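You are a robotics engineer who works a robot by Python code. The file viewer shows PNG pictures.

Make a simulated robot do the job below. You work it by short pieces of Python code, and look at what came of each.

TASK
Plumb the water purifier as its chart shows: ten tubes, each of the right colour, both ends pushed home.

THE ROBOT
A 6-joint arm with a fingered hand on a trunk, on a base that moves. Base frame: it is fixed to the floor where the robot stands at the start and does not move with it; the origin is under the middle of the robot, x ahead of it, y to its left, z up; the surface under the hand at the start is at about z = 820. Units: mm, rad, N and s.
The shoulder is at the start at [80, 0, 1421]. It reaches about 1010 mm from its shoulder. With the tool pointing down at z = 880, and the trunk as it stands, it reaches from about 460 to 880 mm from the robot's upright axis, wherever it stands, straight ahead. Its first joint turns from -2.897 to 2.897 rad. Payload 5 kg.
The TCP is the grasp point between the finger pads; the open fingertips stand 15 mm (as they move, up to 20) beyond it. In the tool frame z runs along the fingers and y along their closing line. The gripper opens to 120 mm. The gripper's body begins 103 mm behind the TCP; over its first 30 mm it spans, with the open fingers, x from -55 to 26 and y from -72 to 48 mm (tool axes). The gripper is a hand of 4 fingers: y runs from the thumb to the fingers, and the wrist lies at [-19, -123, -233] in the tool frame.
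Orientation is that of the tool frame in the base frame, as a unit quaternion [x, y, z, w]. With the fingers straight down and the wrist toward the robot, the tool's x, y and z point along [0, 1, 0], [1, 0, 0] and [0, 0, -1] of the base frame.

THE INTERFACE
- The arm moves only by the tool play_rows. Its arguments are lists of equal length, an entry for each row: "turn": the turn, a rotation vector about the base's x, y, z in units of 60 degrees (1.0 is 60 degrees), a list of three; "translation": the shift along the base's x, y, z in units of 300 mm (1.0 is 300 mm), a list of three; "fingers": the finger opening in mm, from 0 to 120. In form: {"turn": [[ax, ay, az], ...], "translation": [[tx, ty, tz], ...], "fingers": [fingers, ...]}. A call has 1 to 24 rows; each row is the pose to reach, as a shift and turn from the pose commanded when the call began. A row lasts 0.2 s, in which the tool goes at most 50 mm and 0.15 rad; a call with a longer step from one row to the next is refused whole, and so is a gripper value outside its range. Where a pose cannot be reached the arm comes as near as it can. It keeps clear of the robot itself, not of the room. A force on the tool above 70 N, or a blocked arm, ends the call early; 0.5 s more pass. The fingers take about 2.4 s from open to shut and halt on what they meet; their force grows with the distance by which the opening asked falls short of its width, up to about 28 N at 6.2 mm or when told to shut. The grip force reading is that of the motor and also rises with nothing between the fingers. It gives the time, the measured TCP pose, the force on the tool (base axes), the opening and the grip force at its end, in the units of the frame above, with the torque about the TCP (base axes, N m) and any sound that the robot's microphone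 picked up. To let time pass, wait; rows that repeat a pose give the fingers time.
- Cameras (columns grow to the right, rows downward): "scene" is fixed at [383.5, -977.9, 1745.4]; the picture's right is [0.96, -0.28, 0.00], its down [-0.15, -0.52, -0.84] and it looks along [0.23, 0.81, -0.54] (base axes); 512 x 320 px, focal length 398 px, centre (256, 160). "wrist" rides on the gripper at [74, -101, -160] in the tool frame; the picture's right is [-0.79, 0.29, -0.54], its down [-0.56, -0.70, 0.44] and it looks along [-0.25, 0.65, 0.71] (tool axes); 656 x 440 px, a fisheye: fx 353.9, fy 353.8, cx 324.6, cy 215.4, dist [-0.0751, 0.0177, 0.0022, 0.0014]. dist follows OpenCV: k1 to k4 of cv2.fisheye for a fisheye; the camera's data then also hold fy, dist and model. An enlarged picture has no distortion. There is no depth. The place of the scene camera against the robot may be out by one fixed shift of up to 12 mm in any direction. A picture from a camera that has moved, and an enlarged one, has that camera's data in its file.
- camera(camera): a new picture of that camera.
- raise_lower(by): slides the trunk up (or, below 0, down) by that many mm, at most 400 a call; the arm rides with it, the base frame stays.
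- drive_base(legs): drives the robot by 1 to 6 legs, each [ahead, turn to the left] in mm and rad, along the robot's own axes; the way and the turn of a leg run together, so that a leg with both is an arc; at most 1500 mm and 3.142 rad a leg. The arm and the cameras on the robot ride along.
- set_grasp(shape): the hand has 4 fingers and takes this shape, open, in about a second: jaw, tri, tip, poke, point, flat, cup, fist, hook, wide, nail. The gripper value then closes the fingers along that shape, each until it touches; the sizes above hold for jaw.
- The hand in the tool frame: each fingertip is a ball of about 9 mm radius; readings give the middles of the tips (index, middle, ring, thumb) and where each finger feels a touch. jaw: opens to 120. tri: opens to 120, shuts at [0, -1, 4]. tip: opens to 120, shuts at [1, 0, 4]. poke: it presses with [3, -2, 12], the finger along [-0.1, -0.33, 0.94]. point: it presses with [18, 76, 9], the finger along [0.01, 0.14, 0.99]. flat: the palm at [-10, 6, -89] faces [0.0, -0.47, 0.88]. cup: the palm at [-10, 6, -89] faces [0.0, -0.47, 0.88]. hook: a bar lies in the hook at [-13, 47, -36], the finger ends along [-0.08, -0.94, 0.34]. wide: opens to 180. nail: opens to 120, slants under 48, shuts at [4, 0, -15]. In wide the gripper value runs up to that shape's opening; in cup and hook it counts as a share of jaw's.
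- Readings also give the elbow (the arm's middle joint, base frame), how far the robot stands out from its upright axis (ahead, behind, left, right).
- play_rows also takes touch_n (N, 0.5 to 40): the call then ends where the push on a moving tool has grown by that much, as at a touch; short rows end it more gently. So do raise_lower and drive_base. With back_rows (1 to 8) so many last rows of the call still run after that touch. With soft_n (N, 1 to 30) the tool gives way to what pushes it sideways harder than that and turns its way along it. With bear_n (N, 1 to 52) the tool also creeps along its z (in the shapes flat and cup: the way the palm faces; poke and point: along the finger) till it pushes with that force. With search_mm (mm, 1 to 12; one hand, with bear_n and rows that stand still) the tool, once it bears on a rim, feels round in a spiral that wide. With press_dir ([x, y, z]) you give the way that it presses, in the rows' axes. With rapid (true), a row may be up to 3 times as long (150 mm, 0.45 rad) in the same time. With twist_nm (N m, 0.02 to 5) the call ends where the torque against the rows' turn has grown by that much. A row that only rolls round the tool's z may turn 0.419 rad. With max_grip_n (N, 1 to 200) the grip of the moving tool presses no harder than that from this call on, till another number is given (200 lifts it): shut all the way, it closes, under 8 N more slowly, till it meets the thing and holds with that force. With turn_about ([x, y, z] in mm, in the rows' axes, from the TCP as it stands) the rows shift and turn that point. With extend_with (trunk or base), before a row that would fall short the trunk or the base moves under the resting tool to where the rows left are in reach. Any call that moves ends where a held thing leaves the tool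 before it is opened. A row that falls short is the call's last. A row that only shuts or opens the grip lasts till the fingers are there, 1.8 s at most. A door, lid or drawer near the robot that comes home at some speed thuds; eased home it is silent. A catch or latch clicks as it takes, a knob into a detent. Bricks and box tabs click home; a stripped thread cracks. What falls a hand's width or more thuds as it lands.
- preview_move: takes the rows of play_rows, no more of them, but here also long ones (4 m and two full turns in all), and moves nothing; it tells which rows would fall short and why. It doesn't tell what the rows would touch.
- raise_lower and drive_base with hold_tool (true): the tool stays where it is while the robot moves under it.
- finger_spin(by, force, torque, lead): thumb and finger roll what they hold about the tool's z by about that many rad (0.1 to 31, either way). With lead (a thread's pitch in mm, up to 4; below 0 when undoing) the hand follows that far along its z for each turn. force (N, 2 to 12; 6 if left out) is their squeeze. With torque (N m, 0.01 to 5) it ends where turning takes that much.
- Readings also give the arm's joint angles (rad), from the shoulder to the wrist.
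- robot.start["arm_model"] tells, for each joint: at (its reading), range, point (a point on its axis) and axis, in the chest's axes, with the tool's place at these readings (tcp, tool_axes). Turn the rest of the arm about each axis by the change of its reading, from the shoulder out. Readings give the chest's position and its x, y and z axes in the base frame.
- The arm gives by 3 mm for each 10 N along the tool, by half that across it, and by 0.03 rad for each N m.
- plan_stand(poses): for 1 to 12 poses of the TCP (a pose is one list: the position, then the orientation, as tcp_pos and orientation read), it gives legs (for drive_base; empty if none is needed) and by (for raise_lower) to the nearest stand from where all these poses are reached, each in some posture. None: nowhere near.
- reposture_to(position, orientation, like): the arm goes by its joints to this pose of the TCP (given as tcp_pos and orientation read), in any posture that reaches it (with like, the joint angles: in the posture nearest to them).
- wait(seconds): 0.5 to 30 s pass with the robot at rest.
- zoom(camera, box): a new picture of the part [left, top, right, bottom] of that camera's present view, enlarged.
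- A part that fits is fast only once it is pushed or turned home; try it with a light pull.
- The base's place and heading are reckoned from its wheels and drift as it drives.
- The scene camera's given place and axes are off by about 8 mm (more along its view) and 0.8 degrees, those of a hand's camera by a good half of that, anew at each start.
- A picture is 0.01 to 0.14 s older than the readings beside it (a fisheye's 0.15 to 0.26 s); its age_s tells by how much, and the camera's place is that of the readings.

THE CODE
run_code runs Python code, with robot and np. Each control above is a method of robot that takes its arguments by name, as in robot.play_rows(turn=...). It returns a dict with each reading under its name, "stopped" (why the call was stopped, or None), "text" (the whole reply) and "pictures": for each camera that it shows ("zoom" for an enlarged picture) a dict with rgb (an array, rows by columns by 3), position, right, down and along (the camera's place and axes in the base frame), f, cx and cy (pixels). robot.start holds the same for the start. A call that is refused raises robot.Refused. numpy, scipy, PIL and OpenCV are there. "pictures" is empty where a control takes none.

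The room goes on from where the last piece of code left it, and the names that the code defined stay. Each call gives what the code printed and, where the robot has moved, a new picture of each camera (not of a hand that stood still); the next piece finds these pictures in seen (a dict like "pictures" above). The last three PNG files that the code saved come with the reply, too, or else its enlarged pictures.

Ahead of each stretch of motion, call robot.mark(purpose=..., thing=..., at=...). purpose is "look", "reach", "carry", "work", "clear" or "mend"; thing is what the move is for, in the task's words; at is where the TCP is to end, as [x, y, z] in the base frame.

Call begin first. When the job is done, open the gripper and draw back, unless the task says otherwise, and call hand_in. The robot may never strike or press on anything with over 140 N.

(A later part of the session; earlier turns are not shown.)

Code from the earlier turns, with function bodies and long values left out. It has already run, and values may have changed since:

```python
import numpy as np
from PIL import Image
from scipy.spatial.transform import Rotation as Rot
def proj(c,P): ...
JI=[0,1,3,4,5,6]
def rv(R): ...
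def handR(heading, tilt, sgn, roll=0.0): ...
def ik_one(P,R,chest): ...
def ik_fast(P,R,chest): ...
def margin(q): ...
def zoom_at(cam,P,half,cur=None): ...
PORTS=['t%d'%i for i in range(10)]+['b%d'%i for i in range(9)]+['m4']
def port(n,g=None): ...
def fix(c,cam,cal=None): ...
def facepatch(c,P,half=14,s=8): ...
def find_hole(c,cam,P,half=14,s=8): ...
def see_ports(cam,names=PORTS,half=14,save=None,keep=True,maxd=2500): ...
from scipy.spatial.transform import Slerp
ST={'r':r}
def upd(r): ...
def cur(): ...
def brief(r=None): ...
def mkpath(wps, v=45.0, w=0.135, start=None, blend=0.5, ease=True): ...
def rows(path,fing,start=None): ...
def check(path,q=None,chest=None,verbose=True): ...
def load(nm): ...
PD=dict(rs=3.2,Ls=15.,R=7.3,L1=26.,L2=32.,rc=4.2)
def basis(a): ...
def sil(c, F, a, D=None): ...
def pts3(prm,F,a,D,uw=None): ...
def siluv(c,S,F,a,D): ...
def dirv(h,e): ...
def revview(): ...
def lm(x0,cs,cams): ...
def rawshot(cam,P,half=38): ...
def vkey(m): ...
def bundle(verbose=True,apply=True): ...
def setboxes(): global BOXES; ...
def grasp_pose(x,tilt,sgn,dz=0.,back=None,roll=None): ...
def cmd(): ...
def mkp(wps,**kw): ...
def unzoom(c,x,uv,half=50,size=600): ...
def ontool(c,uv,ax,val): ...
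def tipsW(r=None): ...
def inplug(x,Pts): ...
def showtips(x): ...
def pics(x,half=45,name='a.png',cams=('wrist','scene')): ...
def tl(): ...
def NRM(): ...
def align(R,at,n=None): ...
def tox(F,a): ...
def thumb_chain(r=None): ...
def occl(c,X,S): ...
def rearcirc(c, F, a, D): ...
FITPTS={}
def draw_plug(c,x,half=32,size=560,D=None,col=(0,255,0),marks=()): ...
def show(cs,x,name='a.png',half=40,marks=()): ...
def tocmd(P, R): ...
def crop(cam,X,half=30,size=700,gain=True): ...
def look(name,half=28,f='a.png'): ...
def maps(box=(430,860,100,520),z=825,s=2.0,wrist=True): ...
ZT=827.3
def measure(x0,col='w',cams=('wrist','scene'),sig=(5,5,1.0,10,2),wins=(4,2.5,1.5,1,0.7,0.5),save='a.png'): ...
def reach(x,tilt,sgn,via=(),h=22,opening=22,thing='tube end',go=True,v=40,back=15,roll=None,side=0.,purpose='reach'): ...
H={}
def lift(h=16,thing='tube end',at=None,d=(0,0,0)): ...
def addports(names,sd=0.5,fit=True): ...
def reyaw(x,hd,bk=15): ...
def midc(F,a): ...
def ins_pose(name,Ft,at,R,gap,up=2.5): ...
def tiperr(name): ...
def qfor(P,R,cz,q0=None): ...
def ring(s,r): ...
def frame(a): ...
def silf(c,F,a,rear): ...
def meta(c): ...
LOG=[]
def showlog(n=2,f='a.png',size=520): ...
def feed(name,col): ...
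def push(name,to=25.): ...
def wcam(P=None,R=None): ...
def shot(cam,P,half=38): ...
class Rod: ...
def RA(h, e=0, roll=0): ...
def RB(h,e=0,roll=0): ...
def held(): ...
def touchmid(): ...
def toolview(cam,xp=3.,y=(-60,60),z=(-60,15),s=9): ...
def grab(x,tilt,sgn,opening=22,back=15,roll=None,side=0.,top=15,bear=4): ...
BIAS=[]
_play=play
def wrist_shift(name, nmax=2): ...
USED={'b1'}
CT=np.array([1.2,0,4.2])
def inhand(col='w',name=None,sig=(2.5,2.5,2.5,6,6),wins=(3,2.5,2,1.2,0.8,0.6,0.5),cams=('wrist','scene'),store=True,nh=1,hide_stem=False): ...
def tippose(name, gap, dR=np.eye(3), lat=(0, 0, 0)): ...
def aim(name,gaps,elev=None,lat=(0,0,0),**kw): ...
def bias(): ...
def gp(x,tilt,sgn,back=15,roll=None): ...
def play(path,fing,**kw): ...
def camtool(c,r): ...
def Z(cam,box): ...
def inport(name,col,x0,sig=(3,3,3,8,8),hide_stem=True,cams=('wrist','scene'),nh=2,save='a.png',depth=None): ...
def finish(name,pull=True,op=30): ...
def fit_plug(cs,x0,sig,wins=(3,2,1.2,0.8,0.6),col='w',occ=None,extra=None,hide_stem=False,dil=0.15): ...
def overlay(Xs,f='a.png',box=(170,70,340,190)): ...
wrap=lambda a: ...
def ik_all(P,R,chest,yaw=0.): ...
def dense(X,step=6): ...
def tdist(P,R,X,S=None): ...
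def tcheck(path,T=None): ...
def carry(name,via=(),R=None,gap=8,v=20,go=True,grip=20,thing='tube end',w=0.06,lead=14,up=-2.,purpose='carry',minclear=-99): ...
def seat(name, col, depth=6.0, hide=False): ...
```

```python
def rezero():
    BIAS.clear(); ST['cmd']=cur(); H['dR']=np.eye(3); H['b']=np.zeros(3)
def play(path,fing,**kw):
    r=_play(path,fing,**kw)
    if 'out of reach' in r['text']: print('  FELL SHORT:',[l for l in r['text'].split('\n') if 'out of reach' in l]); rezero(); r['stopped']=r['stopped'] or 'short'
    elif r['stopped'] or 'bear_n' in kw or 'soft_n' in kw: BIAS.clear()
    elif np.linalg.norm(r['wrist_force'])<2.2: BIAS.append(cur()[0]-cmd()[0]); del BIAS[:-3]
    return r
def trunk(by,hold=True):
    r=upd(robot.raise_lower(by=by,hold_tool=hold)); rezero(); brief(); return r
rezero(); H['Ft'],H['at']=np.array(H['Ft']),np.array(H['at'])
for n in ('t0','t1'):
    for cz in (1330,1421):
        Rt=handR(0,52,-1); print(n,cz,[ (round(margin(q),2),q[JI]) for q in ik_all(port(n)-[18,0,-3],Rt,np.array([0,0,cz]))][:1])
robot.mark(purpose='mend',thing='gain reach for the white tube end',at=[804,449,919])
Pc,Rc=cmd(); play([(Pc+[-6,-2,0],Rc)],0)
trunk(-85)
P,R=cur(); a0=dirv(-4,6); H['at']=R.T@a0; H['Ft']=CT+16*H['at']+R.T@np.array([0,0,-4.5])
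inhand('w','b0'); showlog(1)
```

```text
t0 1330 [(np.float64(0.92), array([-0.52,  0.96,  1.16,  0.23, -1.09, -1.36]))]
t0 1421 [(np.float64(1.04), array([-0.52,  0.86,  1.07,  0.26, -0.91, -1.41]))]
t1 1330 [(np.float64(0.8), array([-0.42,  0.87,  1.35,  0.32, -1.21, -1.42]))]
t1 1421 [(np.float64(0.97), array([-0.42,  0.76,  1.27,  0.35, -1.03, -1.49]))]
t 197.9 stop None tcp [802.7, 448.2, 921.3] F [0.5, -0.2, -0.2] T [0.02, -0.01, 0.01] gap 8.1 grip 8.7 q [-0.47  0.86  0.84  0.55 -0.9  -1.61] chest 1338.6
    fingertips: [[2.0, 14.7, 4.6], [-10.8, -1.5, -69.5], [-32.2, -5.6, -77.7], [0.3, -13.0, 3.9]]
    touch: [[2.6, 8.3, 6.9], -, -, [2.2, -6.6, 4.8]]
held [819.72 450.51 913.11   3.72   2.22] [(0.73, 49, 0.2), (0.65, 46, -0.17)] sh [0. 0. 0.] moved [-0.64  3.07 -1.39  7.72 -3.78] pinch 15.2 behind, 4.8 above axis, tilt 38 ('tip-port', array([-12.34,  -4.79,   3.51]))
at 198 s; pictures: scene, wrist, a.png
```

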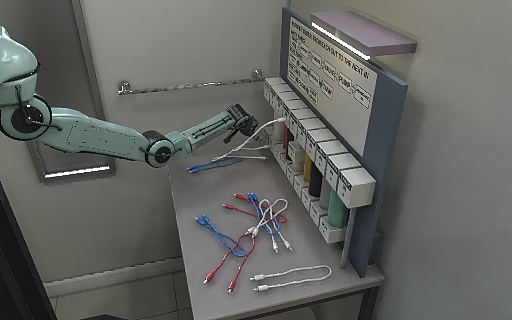

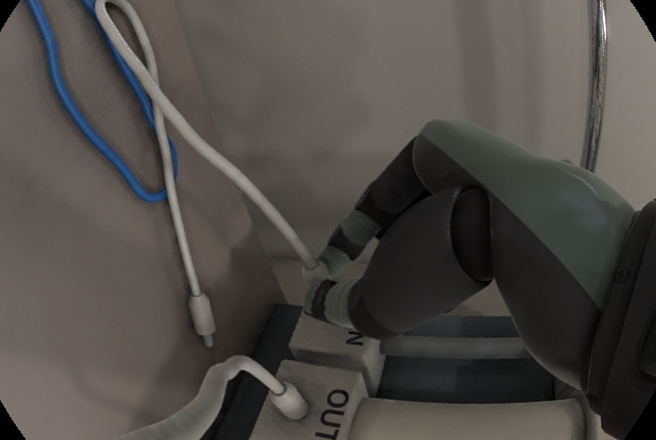

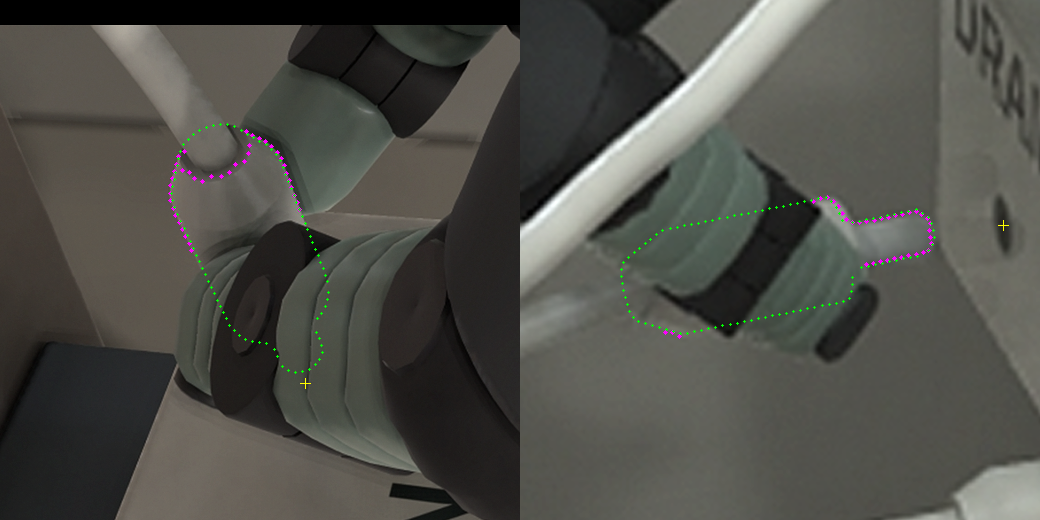

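```python
COL={'b1':'w','t3':'w'}
_ws=wrist_shift
def plug_shift(n):
    c0=fix(wcam(),'wrist'); C=port(n)-12*NRM(); u,v=proj(c0,C)[0]
    if not((C-c0['position'])@c0['along']>0 and 25<u<631 and 22<v<418 and np.hypot(u-325,v-215)<335) or occl(c0,C[None],thumb_chain()+[0,0,0,9])[0]: return None
    c=shot('wrist',C,24); x,q,sd=fit_plug([c],tox(port(n),NRM()),(2,2,2,0.5,0.5),wins=(3,2,1.2,0.8,0.6),col=COL[n],hide_stem=True,extra=lambda F,a:[(F-port(n))@NRM()/0.05])
    return port(n)-x[:3] if q[0][0]>0.6 else None
def wrist_shift(name,nmax=2):
    s,n=_ws(name,nmax)
    if s is None:
        for m in sorted(USED,key=lambda m:np.linalg.norm(port(m)-port(name)))[:2]:
            if m!=name and np.linalg.norm(port(m)-port(name))<170:
                s=plug_shift(m)
                if s is not None: return s,1
    return s,n
def inhand(col='w',name=None,sig=(2.5,2.5,2.5,8,8),wins=(3,2.5,2,1.2,0.8,0.6,0.5),cams=('wrist','scene'),store=True,nh=1,hide_stem=False,ysig=0.012):
    Ft,at=H['Ft'],H['at']; P,R=cur(); cs=[shot(k,P+R@(Ft-4*at),36) for k in cams]; sh=None
    sb=(cmd()[0]+np.mean(BIAS,0)-P) if BIAS else np.zeros(3)
    if name and nh: sh,n=wrist_shift(name,nh)
    if sh is None: sh=sb
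    for k,c in zip(cams,cs):
        if k=='wrist': c['position']=c['position']+sh
    tm=touchmid()+sh; occ=thumb_chain()+np.r_[sh,0]; P=P+sh; x0=tox(P+R@Ft,R@at); m=P+R@H.get('ct',CT)
    def ex(F,a):
        v=tm-F; v=v-(v@a)*a; return [(v@R[:,1])/0.25,(a@R[:,1]-H.get('yaw0',0.))/ysig]
    x,q,sd=fit_plug(cs,x0,sig,wins=wins,col=col,occ=occ,extra=ex,hide_stem=hide_stem); a=dirv(x[3],x[4]); F=x[:3]
    if store: H['Ft'],H['at']=R.T@(F-P),R.T@a; H['b']=P-cmd()[0]; H['dR']=R@cmd()[1].T
    d=m-F; off=d-(d@a)*a; up=np.cross(a,R[:,1]); up*=np.sign(-up@R[:,2]); H['off']=off@up; H['up']=up; H['back']=-d@a; H['x']=x; H['q']=q
    print('held',x,[t[:2] for t in q],'sh',sh,'pinch %.1f behind, %.1f above, tilt %.0f yaw %.1f'%(-d@a,off@up,np.degrees(np.arcsin((R.T@a)[2])),np.degrees(a@R[:,1])),('tip-port',F+PD['Ls']*a-port(name)) if name else '')
    LOG.append((cs,x,name,dict(FITPTS))); del LOG[:-4]; return x,q
print(cur()[1]); print(plug_shift('b1'))
inhand('w','b0'); inhand('w','b0'); showlog(1)
```

```text
[[-0.76 -0.12  0.64]
 [-0.06  0.99  0.1 ]
 [-0.65  0.04 -0.76]]
[ 0.   -0.36  0.64]
held [819.74 451.01 913.     5.64   0.66] [(0.82, 50), (0.61, 46)] sh [ 0.   -0.37  0.64] pinch 15.4 behind, 5.2 above, tilt 40 yaw -1.0 ('tip-port', array([-12.34,  -3.83,   3.02]))
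held [819.72 451.04 912.99   5.81   0.55] [(0.8, 50), (0.61, 46)] sh [ 0.   -0.37  0.64] pinch 15.4 behind, 5.2 above, tilt 40 yaw -0.8 ('tip-port', array([-12.37,  -3.76,   2.99]))
at 198 s; pictures: a.png
```

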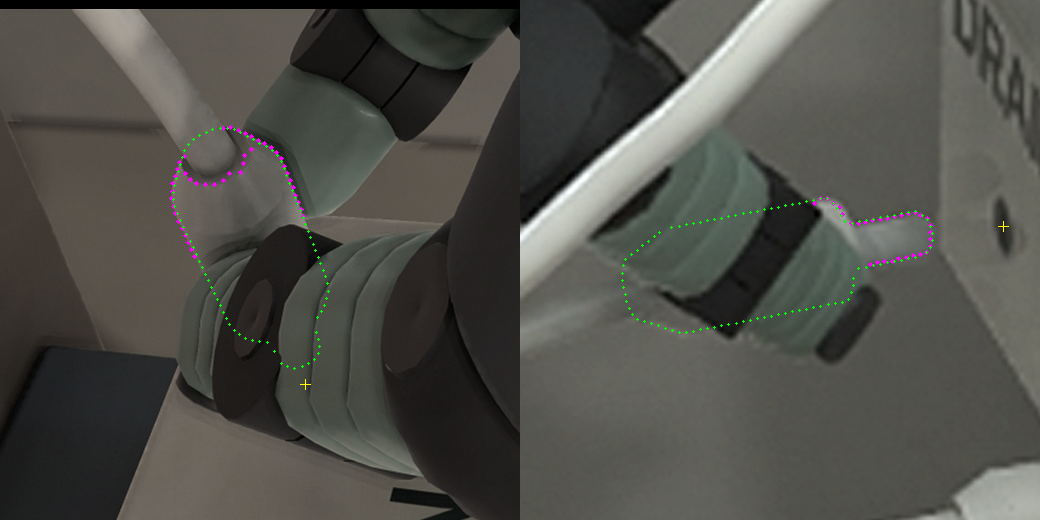

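```python
robot.mark(purpose='carry',thing='white tube end to the DRAIN port as a rest',at=[821,456,917])
aim('b0',(10,7.5,5,3.5,3,3),elev=1,lat=(0,0,.2)); x,q=inhand('w','b0'); e=tiperr('b0'); print(e)
if held() and np.hypot(*(x[:3]+13.8*dirv(x[3],x[4])-port('b0'))[1:])<3.5:
    r=aim('b0',[1.5,0,-1.5,-3,-4.5,-6,-7.5,-7.5,-7.5,-7.5],lat=(0,0,.2)); print(' fed',tiperr('b0'),r.get('mean force')); tl()
showlog(1); look('b0',f='b.png')
```

```text
held [828.73 456.53 909.07   0.77   0.02] [(0.78, 50), (0.36, 47)] sh [ 0.01 -1.3   1.86] pinch 15.4 behind, 5.4 above, tilt 40 yaw -0.5 ('tip-port', array([-3.28,  0.51, -1.06]))
[-3.29  1.81 -2.92]
 fed [ 3.51  0.22 -2.02] None
   idx [1.4, 9.1, 5.2] thb [-0.4, -8.1, 3.3] touch None None gap 0.0 grip 3.7
at 201 s; pictures: scene, wrist, a.png, b.png
```

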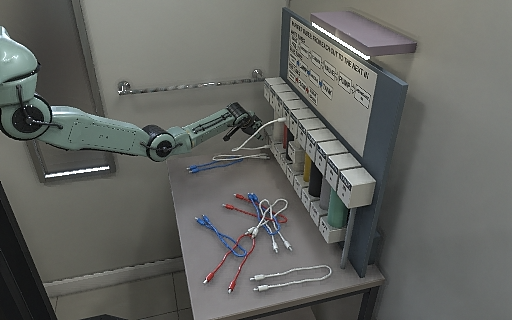

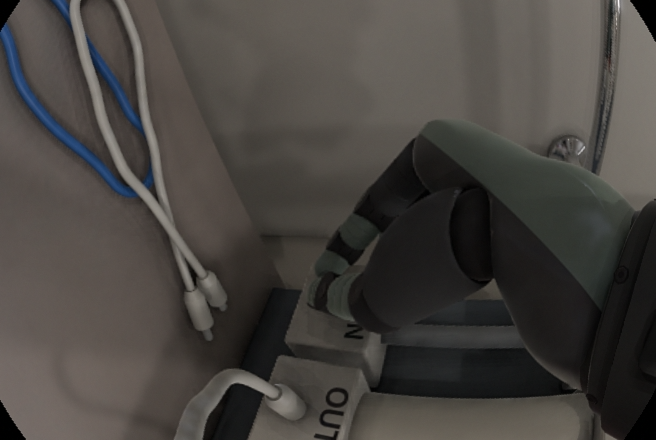

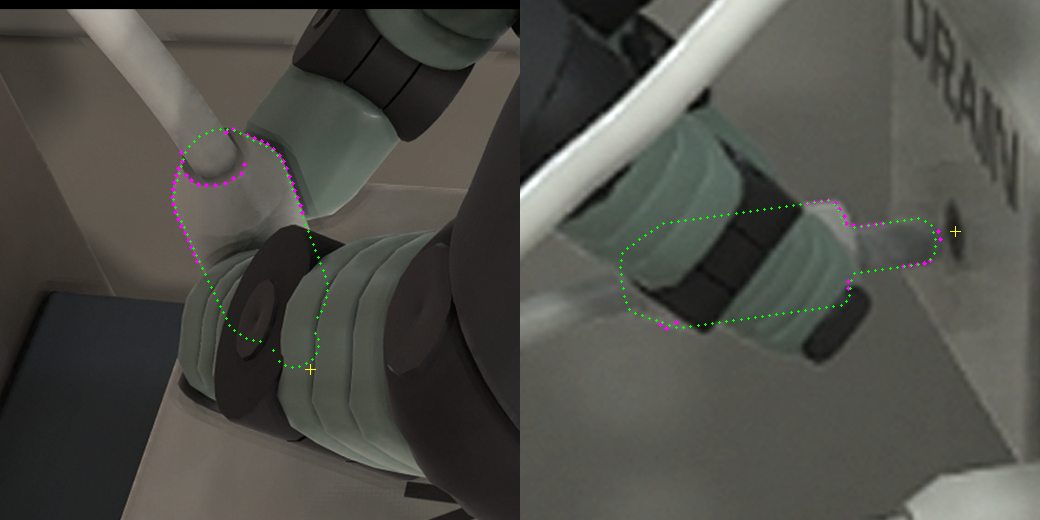

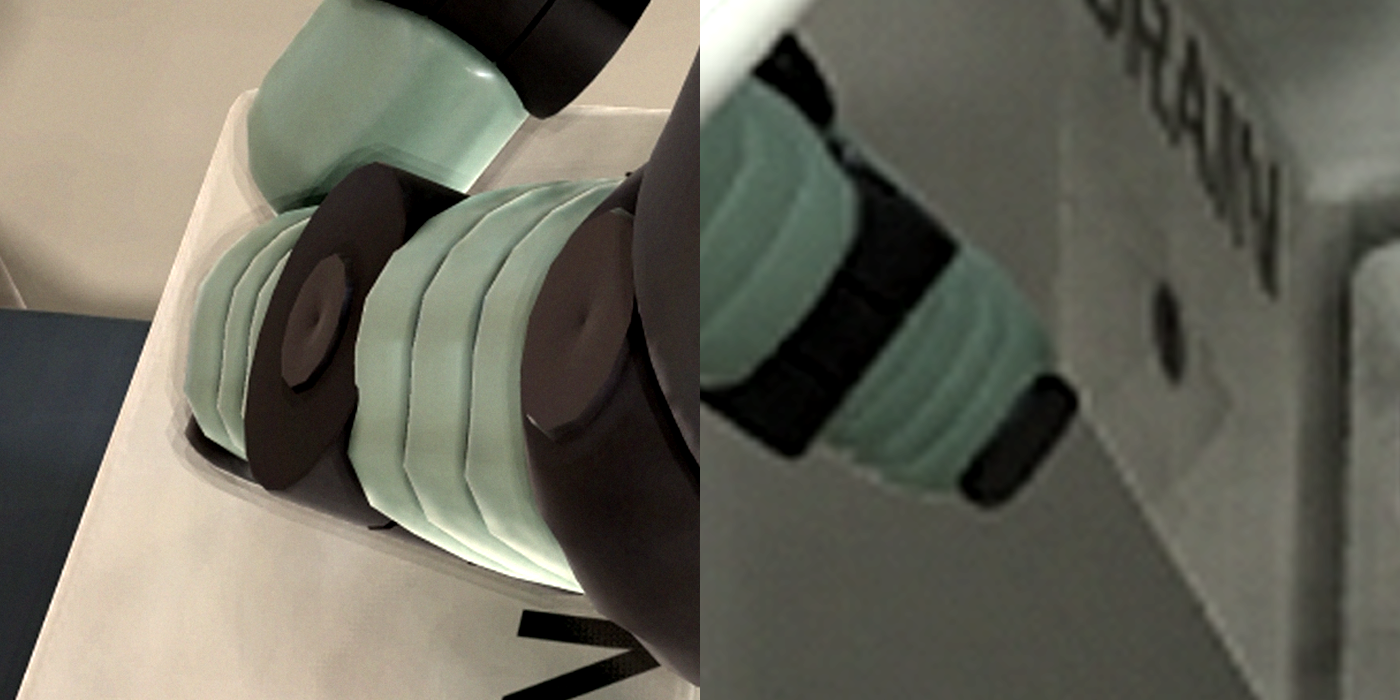

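```python
brief(); maps((600,880,330,540),827,2.6)
import glob; print(sorted(glob.glob('*.png'))[:40])
```

```text
t 201.3 stop stopped in row 6: the held thing left the tool; the commanded pose is now the measured one tcp [818.3, 454.7, 917.4] F [0.8, -0.4, -0.8] T [0.0, -0.01, 0.01] gap 0.0 grip 3.7 q [-0.49  0.9   0.76  0.46 -0.8  -1.51] chest 1338.6
    fingertips: [[1.4, 9.1, 5.2], [-11.1, -4.6, -55.9], [-33.3, -7.8, -65.2], [-0.4, -8.1, 3.3]]
    joints allow a turn about the tool's z of: [0.698, -0.349]
    heard: thud
    stopped in row 6: the held thing left the tool; the commanded pose is now the measured one
['a.png', 'b.png', 'c.png', 'map.png', 'map_s.png', 'map_w.png']
at 201 s; pictures: map.png
```

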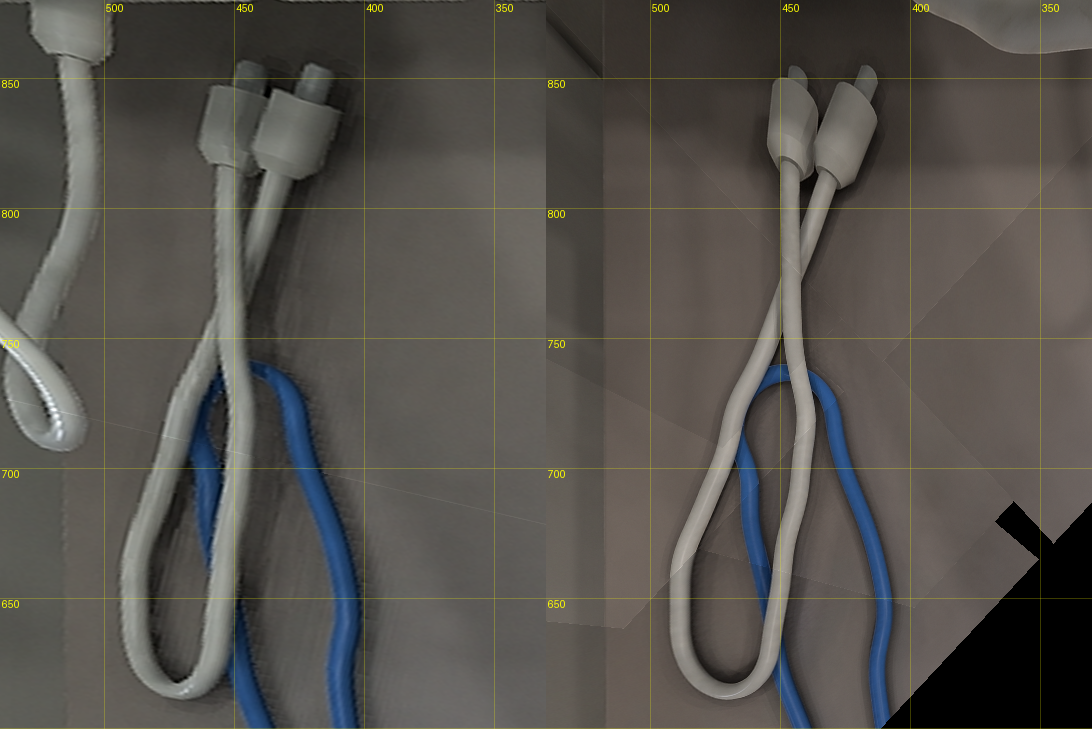

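```python
rezero()
x3=measure([844,446,829,-3,-3],'w',sig=(5,5,3,10,8),save='a.png')
x4=measure([842,420,ZT,-20,0],'w',sig=(5,5,2,10,3),save='b.png')
print(inplug(x3,x4[:3]-16*dirv(x4[3],0)))
```

```text
plug [841.76 441.97 829.34  -4.19  -4.23] [(0.4, 102, -0.09), (0.64, 107, -0.0)] sd [0.09 0.2  0.15 0.46 0.32]
plug [840.19 417.87 829.48 -21.93   0.45] [(0.5, 113, 0.04), (0.98, 108, 0.01)] sd [0.08 0.15 0.12 0.54 0.41]
[[-15.   -19.28  -0.97]]
at 201 s; pictures: a.png, b.png
```

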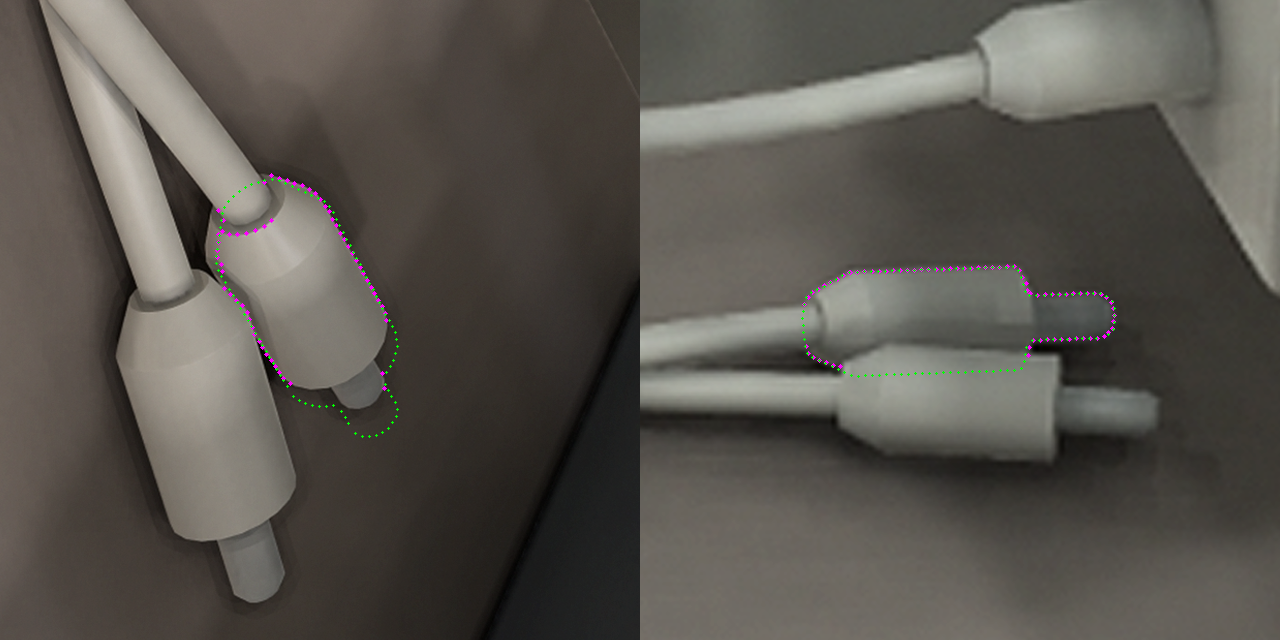

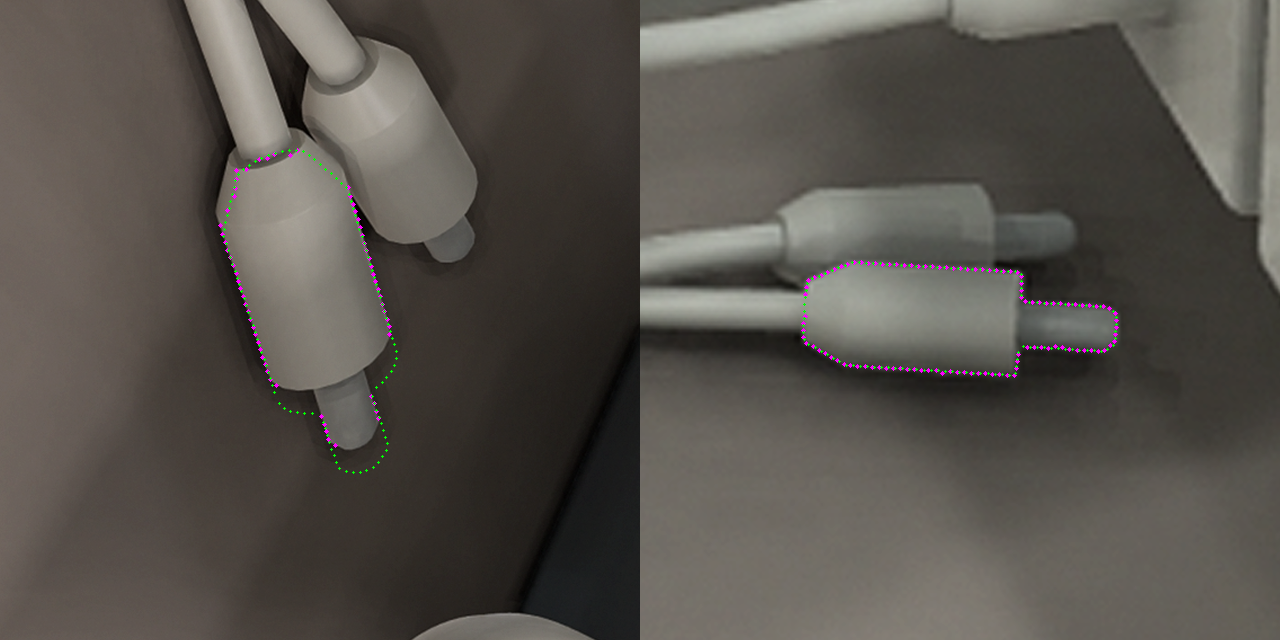

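```python
def measure(x0,col='w',cams=('wrist','scene'),sig=(5,5,1.0,10,2),wins=(5,4,2.5,1.5,1,0.7,0.5),save='a.png',sh=None):
    x0=np.array(x0,float); C=x0[:3]-8*dirv(x0[3],x0[4]); cs=[]
    for k in cams:
        c=shot(k,C); u=proj(c,C)[0]; Hh,W=c['rgb'].shape[:2]
        if k=='wrist' and sh is not None: c['position']=c['position']+sh
        if 0<u[0]<W and 0<u[1]<Hh and (C-c['position'])@c['along']>0: cs.append(c)
    x,q,sd=fit_plug(cs,x0,sig,wins=wins,col=col,occ=thumb_chain()); print('plug',x,[t[:2] for t in q],'sd',sd)
    if save: show(cs,x,save,half=45)
    return x
print(plug_shift('b1'), _ws('b1',2), ST['r']['text'].split('\n')[-8:])
xs=measure([841.4,421.6,ZT,-21,0],'w',cams=('scene',),sig=(5,5,0.05,10,0.2),save=None)
xw=measure([841.4,421.6,ZT,-21,0],'w',cams=('wrist',),sig=(5,5,0.05,10,0.2),save='a.png')
c=shot('wrist',port('b1')-[12,0,0],30); Image.fromarray(draw_plug(c,tox(port('b1'),NRM()),half=30,size=600,marks=[port('b1')])).save('b.png')
```

```text
[ 0.01 -0.73  1.73] (None, 0) ["joints allow a turn about the tool's z of: [0.698, -0.349]", 'trunk travel left (down, up): [-618.0, 222.0]', 'robot x, y, heading: [0.0, -2.3, -0.003]', 'stands out: [838.0, 296.0, 504.0, 338.0]', 'chest position: [0.9, -0.5, 1338.6]', 'chest axes: [[1.0, 0.0, -0.0001], [0.0, 1.0, -0.0002], [0.0001, 0.0002, 1.0]]', 'heard: thud', 'stopped in row 6: the held thing left the tool; the commanded pose is now the measured one']
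plug [841.25 421.21 827.3  -20.79  -0.  ] [(0.98, 108)] sd [0.06 0.1  0.05 0.38 0.19]
plug [839.12 420.29 827.3  -21.73   0.02] [(0.94, 113)] sd [0.09 0.05 0.05 0.19 0.16]
at 201 s; pictures: a.png, b.png
```

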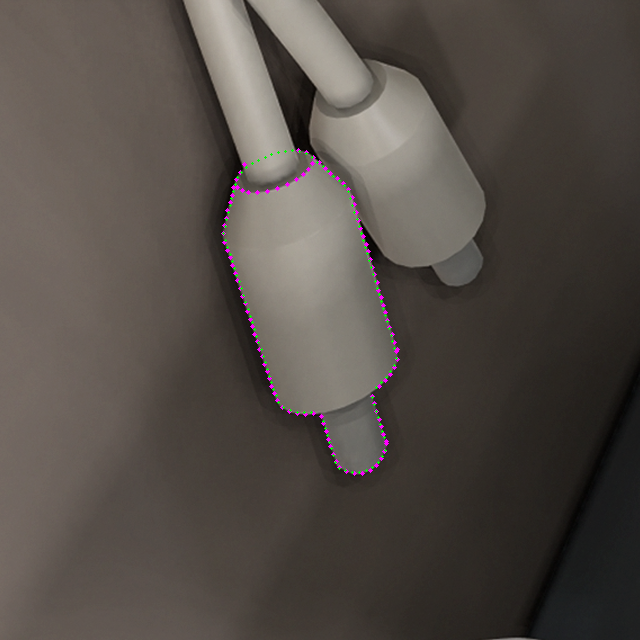

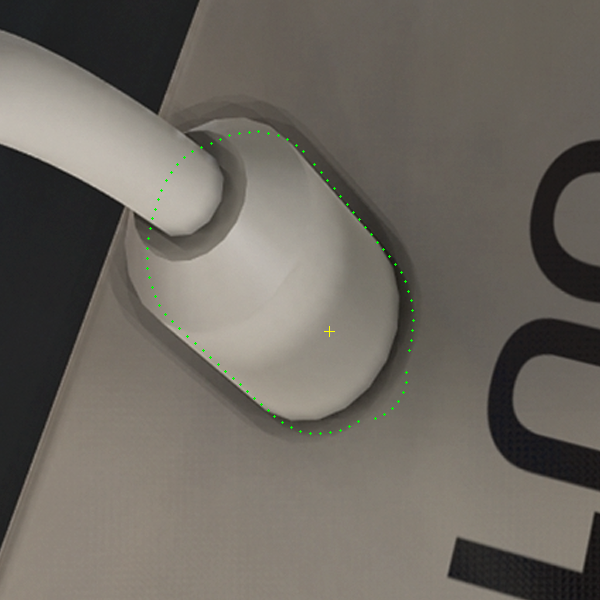

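```python
_pose0=lambda r:(np.array(r['tcp_pos'],float),Rot.from_quat(r['orientation']).as_matrix())
WF={'t':np.zeros(3),'R':np.eye(3)}
def pose(r):
    P,R=_pose0(r); return WF['R']@P+WF['t'],WF['R']@R
def refrays(extra=()):
    c0=fix(wcam(),'wrist'); S=thumb_chain(); out=[]
    for n in PORTS:
        P=port(n)-(12*NRM() if n in USED else 0); u,v=proj(c0,P)[0]
        if not((P-c0['position'])@c0['along']>0 and 22<u<634 and 20<v<420 and np.hypot(u-325,v-215)<340) or occl(c0,P[None],S+[0,0,0,8])[0] or np.linalg.norm(P-c0['position'])>480: continue
        if n in USED:
            c=shot('wrist',P,24); x,q,sd=fit_plug([c],tox(port(n),NRM()),(4,4,4,0.5,0.5),wins=(4,3,2,1.2,0.8,0.6),col=COL[n],hide_stem=True,dil=0.3)
            if q[0][0]>0.65: d=x[:3]-12*NRM()-c['position']; out.append((n,P,c['position'],d/np.linalg.norm(d)))
        else:
            c=zoom_at('wrist',P,max(20,c0['f']*13/np.linalg.norm(P-c0['position'])),c0); o,_=find_hole(c,'wrist',P,9)
            if o is not None: d=o[1]-c0['position']; out.append((n,P,c0['position'],d/np.linalg.norm(d)))
    return out+list(extra)
def solve_shift(rs,prior=3.,verbose=True):
    w=np.ones(len(rs))
    for it in range(5):
        A=np.eye(3)/prior**2; b=np.zeros(3)
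        for (n,P,o,d),wi in zip(rs,w):
            M=(np.eye(3)-np.outer(d,d))*wi/(0.25+np.linalg.norm(P-o)*0.001)**2; A=A+M; b+=M@(P-o)
        s=np.linalg.solve(A,b); e=np.array([np.linalg.norm(np.cross(P-o-s,d)) for n,P,o,d in rs]); w=1/(1+(e/0.8)**2)
    if verbose: print(' shift',s,'sd',np.sqrt(np.diag(np.linalg.inv(A))),[(r[0],round(float(v),1)) for r,v in zip(rs,e)])
    return s
c0=fix(wcam(),'wrist'); d=xw[:3]-8*dirv(xw[3],0)-c0['position']
rs=refrays([('WL4',xs[:3]-8*dirv(xs[3],0),c0['position'],d/np.linalg.norm(d))]); s=solve_shift(rs)
x3=measure([843,445,828,-3,-4],'w',sig=(5,5,2,10,8),save='a.png',sh=s)
x4=measure(xs,'w',sig=(5,5,2,10,3),save=None,sh=s)
```

```text
shift [ 0.07 -0.5   1.78] sd [1.43 0.56 0.92] [('b1', 0.2), ('WL4', 0.3)]
plug [842.01 444.43 827.6    0.53  -7.28] [(0.86, 96), (0.68, 103)] sd [0.08 0.09 0.09 0.2  0.17]
plug [840.81 420.51 827.77 -22.35   0.94] [(0.93, 113), (0.98, 108)] sd [0.07 0.08 0.08 0.23 0.2 ]
at 201 s; pictures: a.png
```

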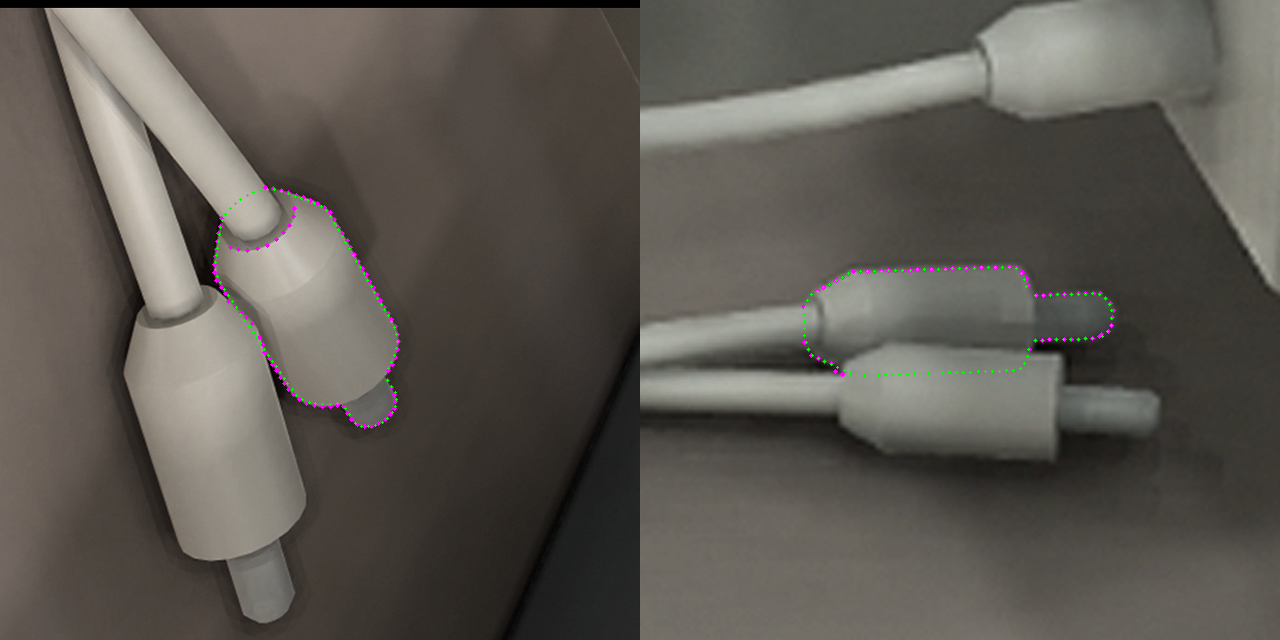

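```python
Rg=handR(-2,53,-1,2.); th=np.array([0,-17.6,3.8])
Pv=np.array([831.,434.6,841.7])-Rg@th
Pc,Rc=cmd(); p=mkp([(Pc+[-22,0,-25],handR(0,49,-1,1)),(Pv+[-6,0,22],Rg),(Pv+[0,0,4],Rg,0.45)],v=30); check(p); tcheck(p)
robot.mark(purpose='mend',thing='fallen white tube end',at=Pv.round().tolist())
play(p+p[-1:]*2,16,max_grip_n=5); brief()
rs=refrays(); s=solve_shift(rs,1.0) if rs else np.zeros(3)
print(tipsW()+s, cmd()[0]-cur()[0])
Image.fromarray(np.hstack([crop(k,np.array([828,436,832.]),35) for k in ('wrist','scene')])).save('a.png')
```

```text
rows 6 bad [] margin 0.52 jump 0.14 |q6|min 0.36 hand 9 (5, 8) arm 120 qend [-0.53  0.84  0.55  0.55 -0.36 -1.73]
  tubes: ['T2 -20 (row 5, ball 15, [669. 300. 972.])']
t 203.0 stop None tcp [828.6, 453.9, 849.6] F [-0.8, -0.3, -0.8] T [0.01, 0.01, 0.04] gap 17.1 grip 0.1 q [-0.52  0.84  0.56  0.55 -0.37 -1.74] chest 1338.6
    mean force: [0.09, 0.04, -0.35]
    fingertips: [[2.3, 17.1, 4.9], [-11.1, -4.6, -55.9], [-33.3, -7.8, -65.2], [-0.2, -18.4, 3.5]]
    joints allow a turn about the tool's z of: [0.873, -0.349]
[[831.74 471.07 845.46]
 [830.88 435.5  846.97]] [-0.02 -1.7  -1.  ]
at 203 s; pictures: scene, wrist, a.png
```

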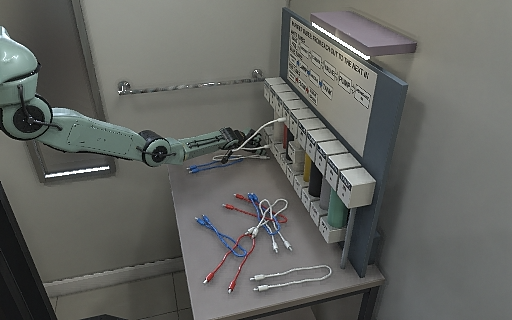

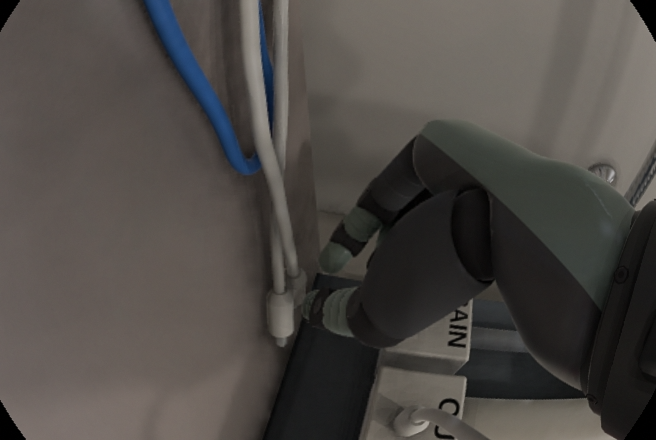

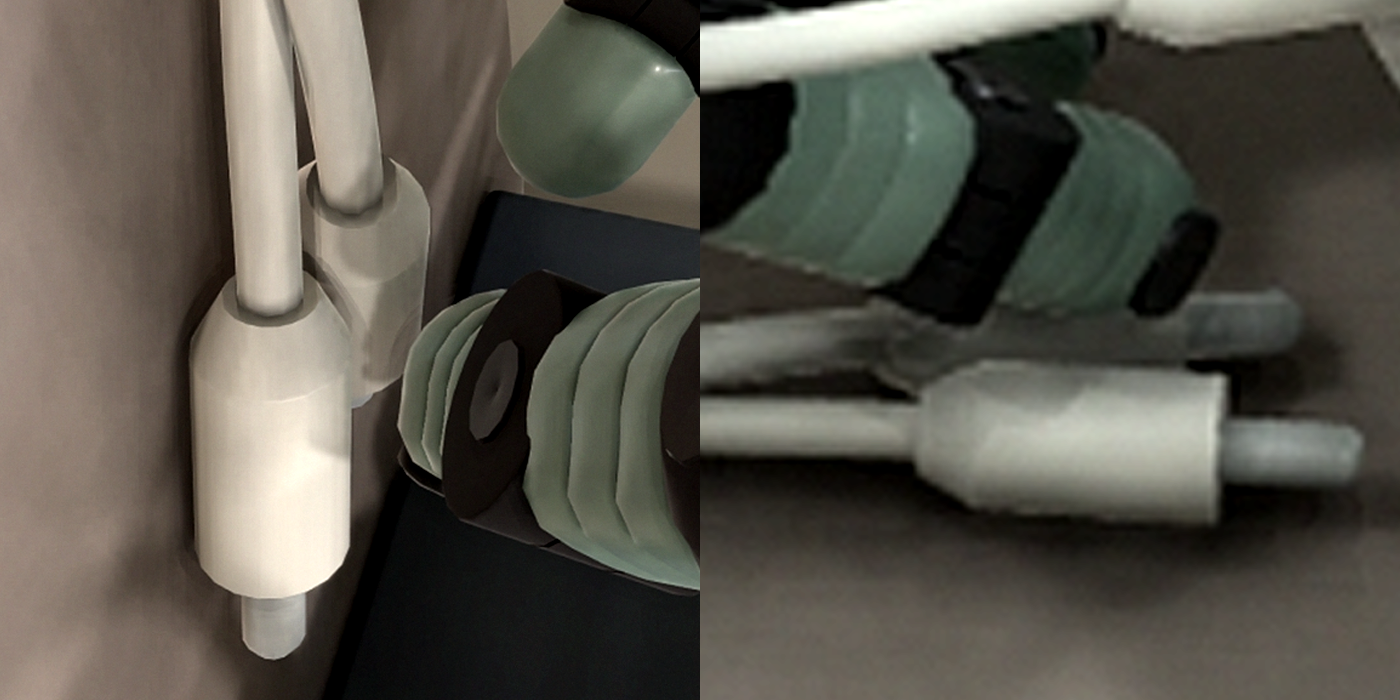

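```python
Pc,Rc=cmd(); a=dirv(-8,0)
robot.mark(purpose='mend',thing='part the two white tube ends',at=[815,452,834])
play([(Pc+[0,-0.7,-3],Rc)],16)
Pc,Rc=cmd()
r=play([(Pc-a*d,Rc) for d in (0,3,7,11,14,11,8,11,14,17)],16,bear_n=2,press_dir=[0,0,-1]); brief(); print(tipsW())
Image.fromarray(np.hstack([crop(k,np.array([815,436,830.]),38) for k in ('wrist','scene')])).save('a.png')
```

```text
t 205.9 stop None tcp [810.7, 454.9, 842.3] F [-0.3, 0.0, 0.8] T [-0.04, 0.01, -0.02] gap 16.4 grip 0.1 q [-0.54  0.77  0.68  0.47 -0.4  -1.64] chest 1338.6
    fingertips: [[2.3, 17.1, 4.9], [-11.1, -4.6, -55.9], [-33.3, -7.8, -65.2], [0.3, -18.6, 4.3]]
    touch: [-, -, -, [4.1, -22.4, 8.4]]
    joints allow a turn about the tool's z of: [0.349, -0.524]
[[813.79 472.08 838.18]
 [813.36 436.33 838.76]]
at 206 s; pictures: scene, wrist, a.png
```

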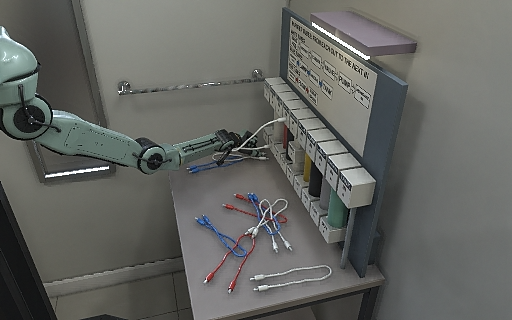

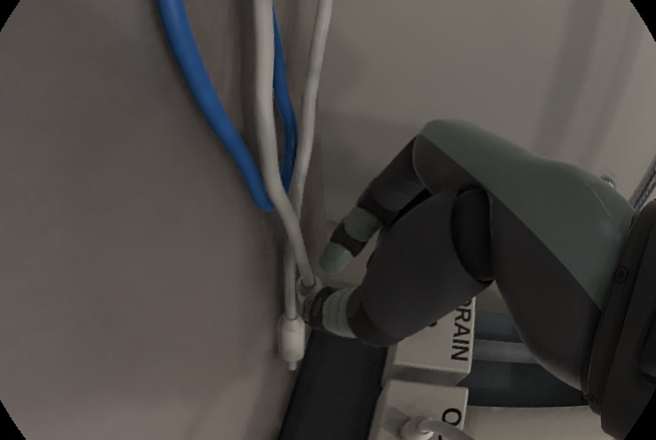

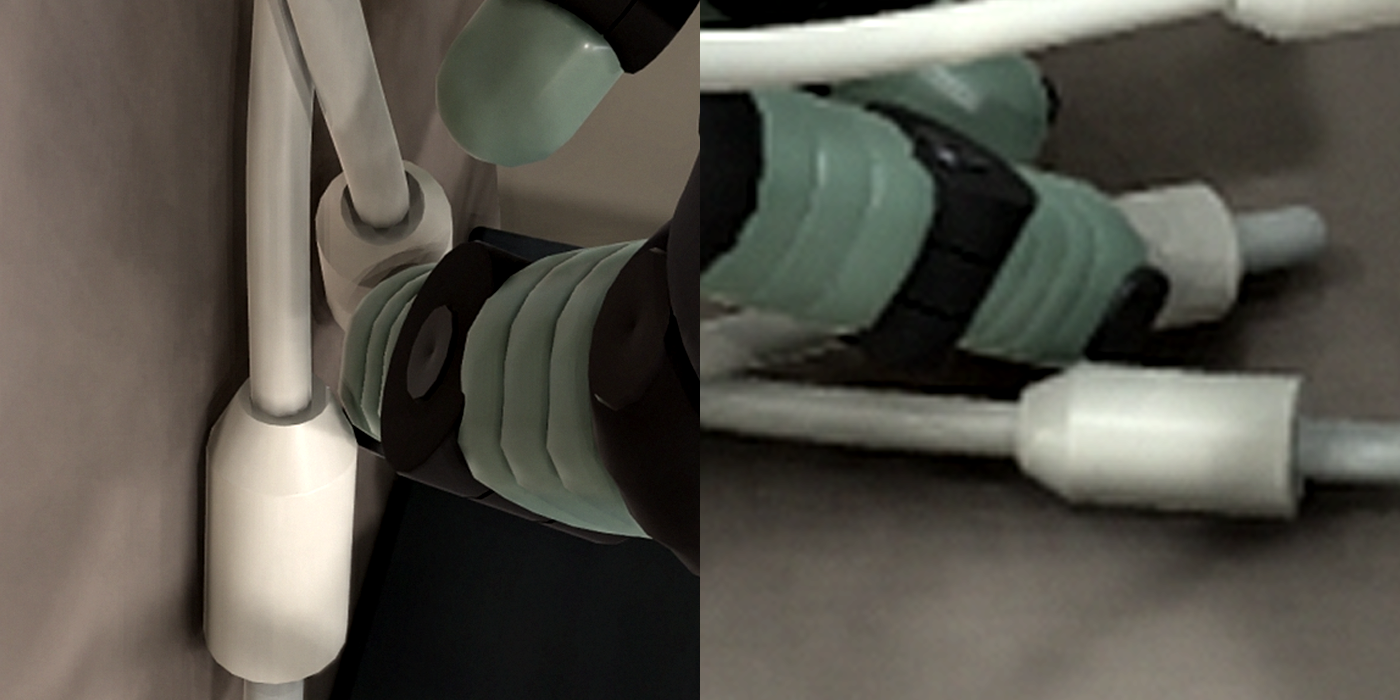

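```python
rs=refrays(); s=solve_shift(rs,1.0) if rs else np.zeros(3)
x4=measure([836,418,ZT,-24,0],'w',sig=(6,6,0.5,10,2),save='b.png',sh=s)
x3=measure([836,451,ZT,14,-6],'w',sig=(6,6,0.7,12,5),save='a.png',sh=s)
showtips(x3); print(inplug(x3,[x4[:3]-k*dirv(x4[3],0) for k in (0,12,24,30,45)]))
```

```text
plug [835.71 412.24 827.6  -26.65   0.39] [(0.9, 104), (1.0, 107)] sd [0.07 0.07 0.05 0.22 0.14]
plug [838.45 456.06 827.42  12.41  -5.96] [(0.83, 46), (0.96, 52)] sd [0.17 0.41 0.26 0.64 0.46]
  tips (fwd,left,up) [-21.65  20.95   8.56 -29.77 -13.88   8.3 ] touch [None, array([-29.1, -17.6,   2.7])]
[[-12.05 -42.2   -1.08]
 [-21.31 -34.64  -2.05]
 [-30.58 -27.08  -3.01]
 [-35.22 -23.3   -3.5 ]
 [-46.8  -13.85  -4.71]]
at 206 s; pictures: b.png, a.png
```

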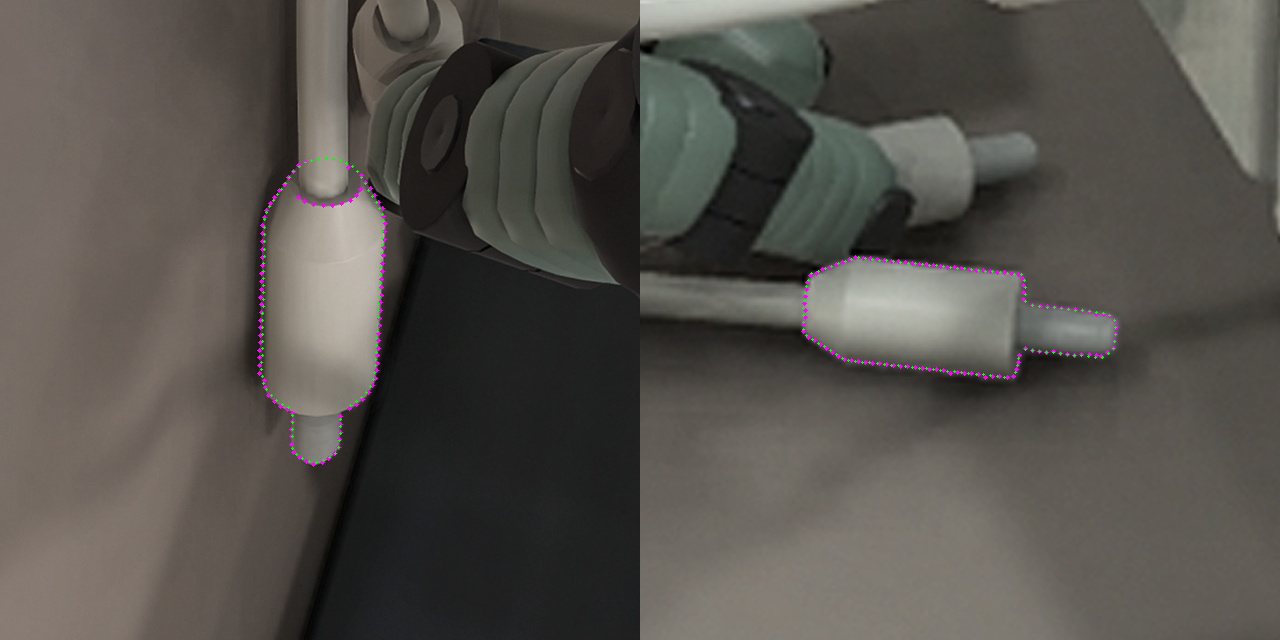

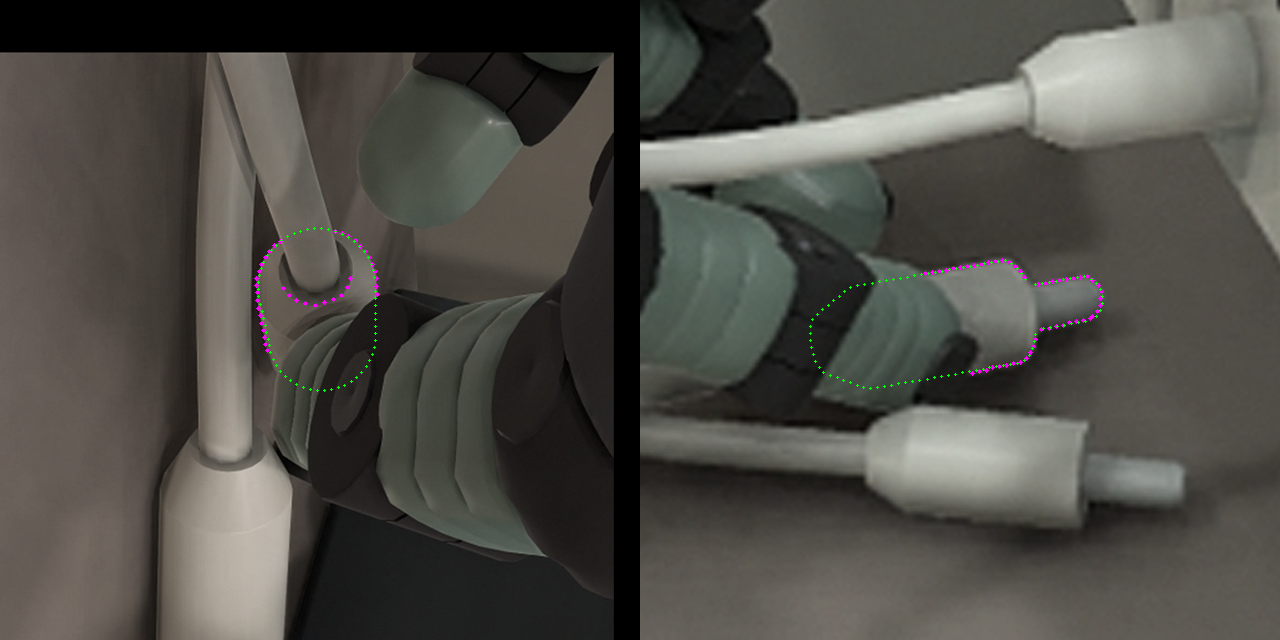

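```python
Pg,Rg=grasp_pose(x3,51,-1,back=15,roll=1.); Rg=handR(9,51,-1,1.); Pg=x3[:3]-15*dirv(x3[3],x3[4])-Rg@np.array([0.8,-0.6,4.3])
Pc,Rc=cmd(); print(Pg-Pc)
robot.mark(purpose='reach',thing='white tube end for SEDIMENT IN',at=Pg.round().tolist())
p=mkp([(Pg+[0,0,8],Rg)],v=6,w=0.07); check(p); tcheck(p); play(p,17)
Pc,Rc=cmd(); r=play([(Pc+[0,0,-3],Rc)],17); Pc,Rc=cmd()
r=play([(Pc+dirv(10,0)*d,Rc) for d in (0,1.5,0,0)],17,bear_n=3,press_dir=[0,0,-1]); brief(); showtips(x3); print(tipsW())
Image.fromarray(np.hstack([crop(k,np.array([822,448,830.]),38) for k in ('wrist','scene')])).save('a.png')
```

```text
[10.3  -1.96 -9.99]
rows 5 bad [] margin 0.37 jump 0.18 |q6|min 0.41 hand 17 (4, 0) arm 119 qend [-0.47  0.92  0.41  0.94 -0.5  -2.22]
  tubes: ['T2 -38 (row 3, ball 15, [665. 296. 973.])']
t 209.4 stop None tcp [821.0, 453.2, 836.5] F [0.3, 1.5, 4.2] T [-0.07, 0.01, 0.02] gap 17.0 grip 0.1 q [-0.47  0.94  0.35  0.98 -0.48 -2.26] chest 1338.6
    fingertips: [[2.3, 17.1, 4.9], [-11.1, -4.6, -55.9], [-33.3, -7.8, -65.2], [0.5, -19.2, 4.1]]
    touch: [-, -, -, [6.2, -27.0, -2.7]]
    joints allow a turn about the tool's z of: [0.524, 0.0]
  tips (fwd,left,up) [-14.59  17.93   2.91 -16.56 -18.35   4.18] touch [None, array([-25.85, -25.55,   2.99])]
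[[820.73 470.52 831.83]
 [826.73 434.69 833.3 ]]
at 209 s; pictures: scene, wrist, a.png
```

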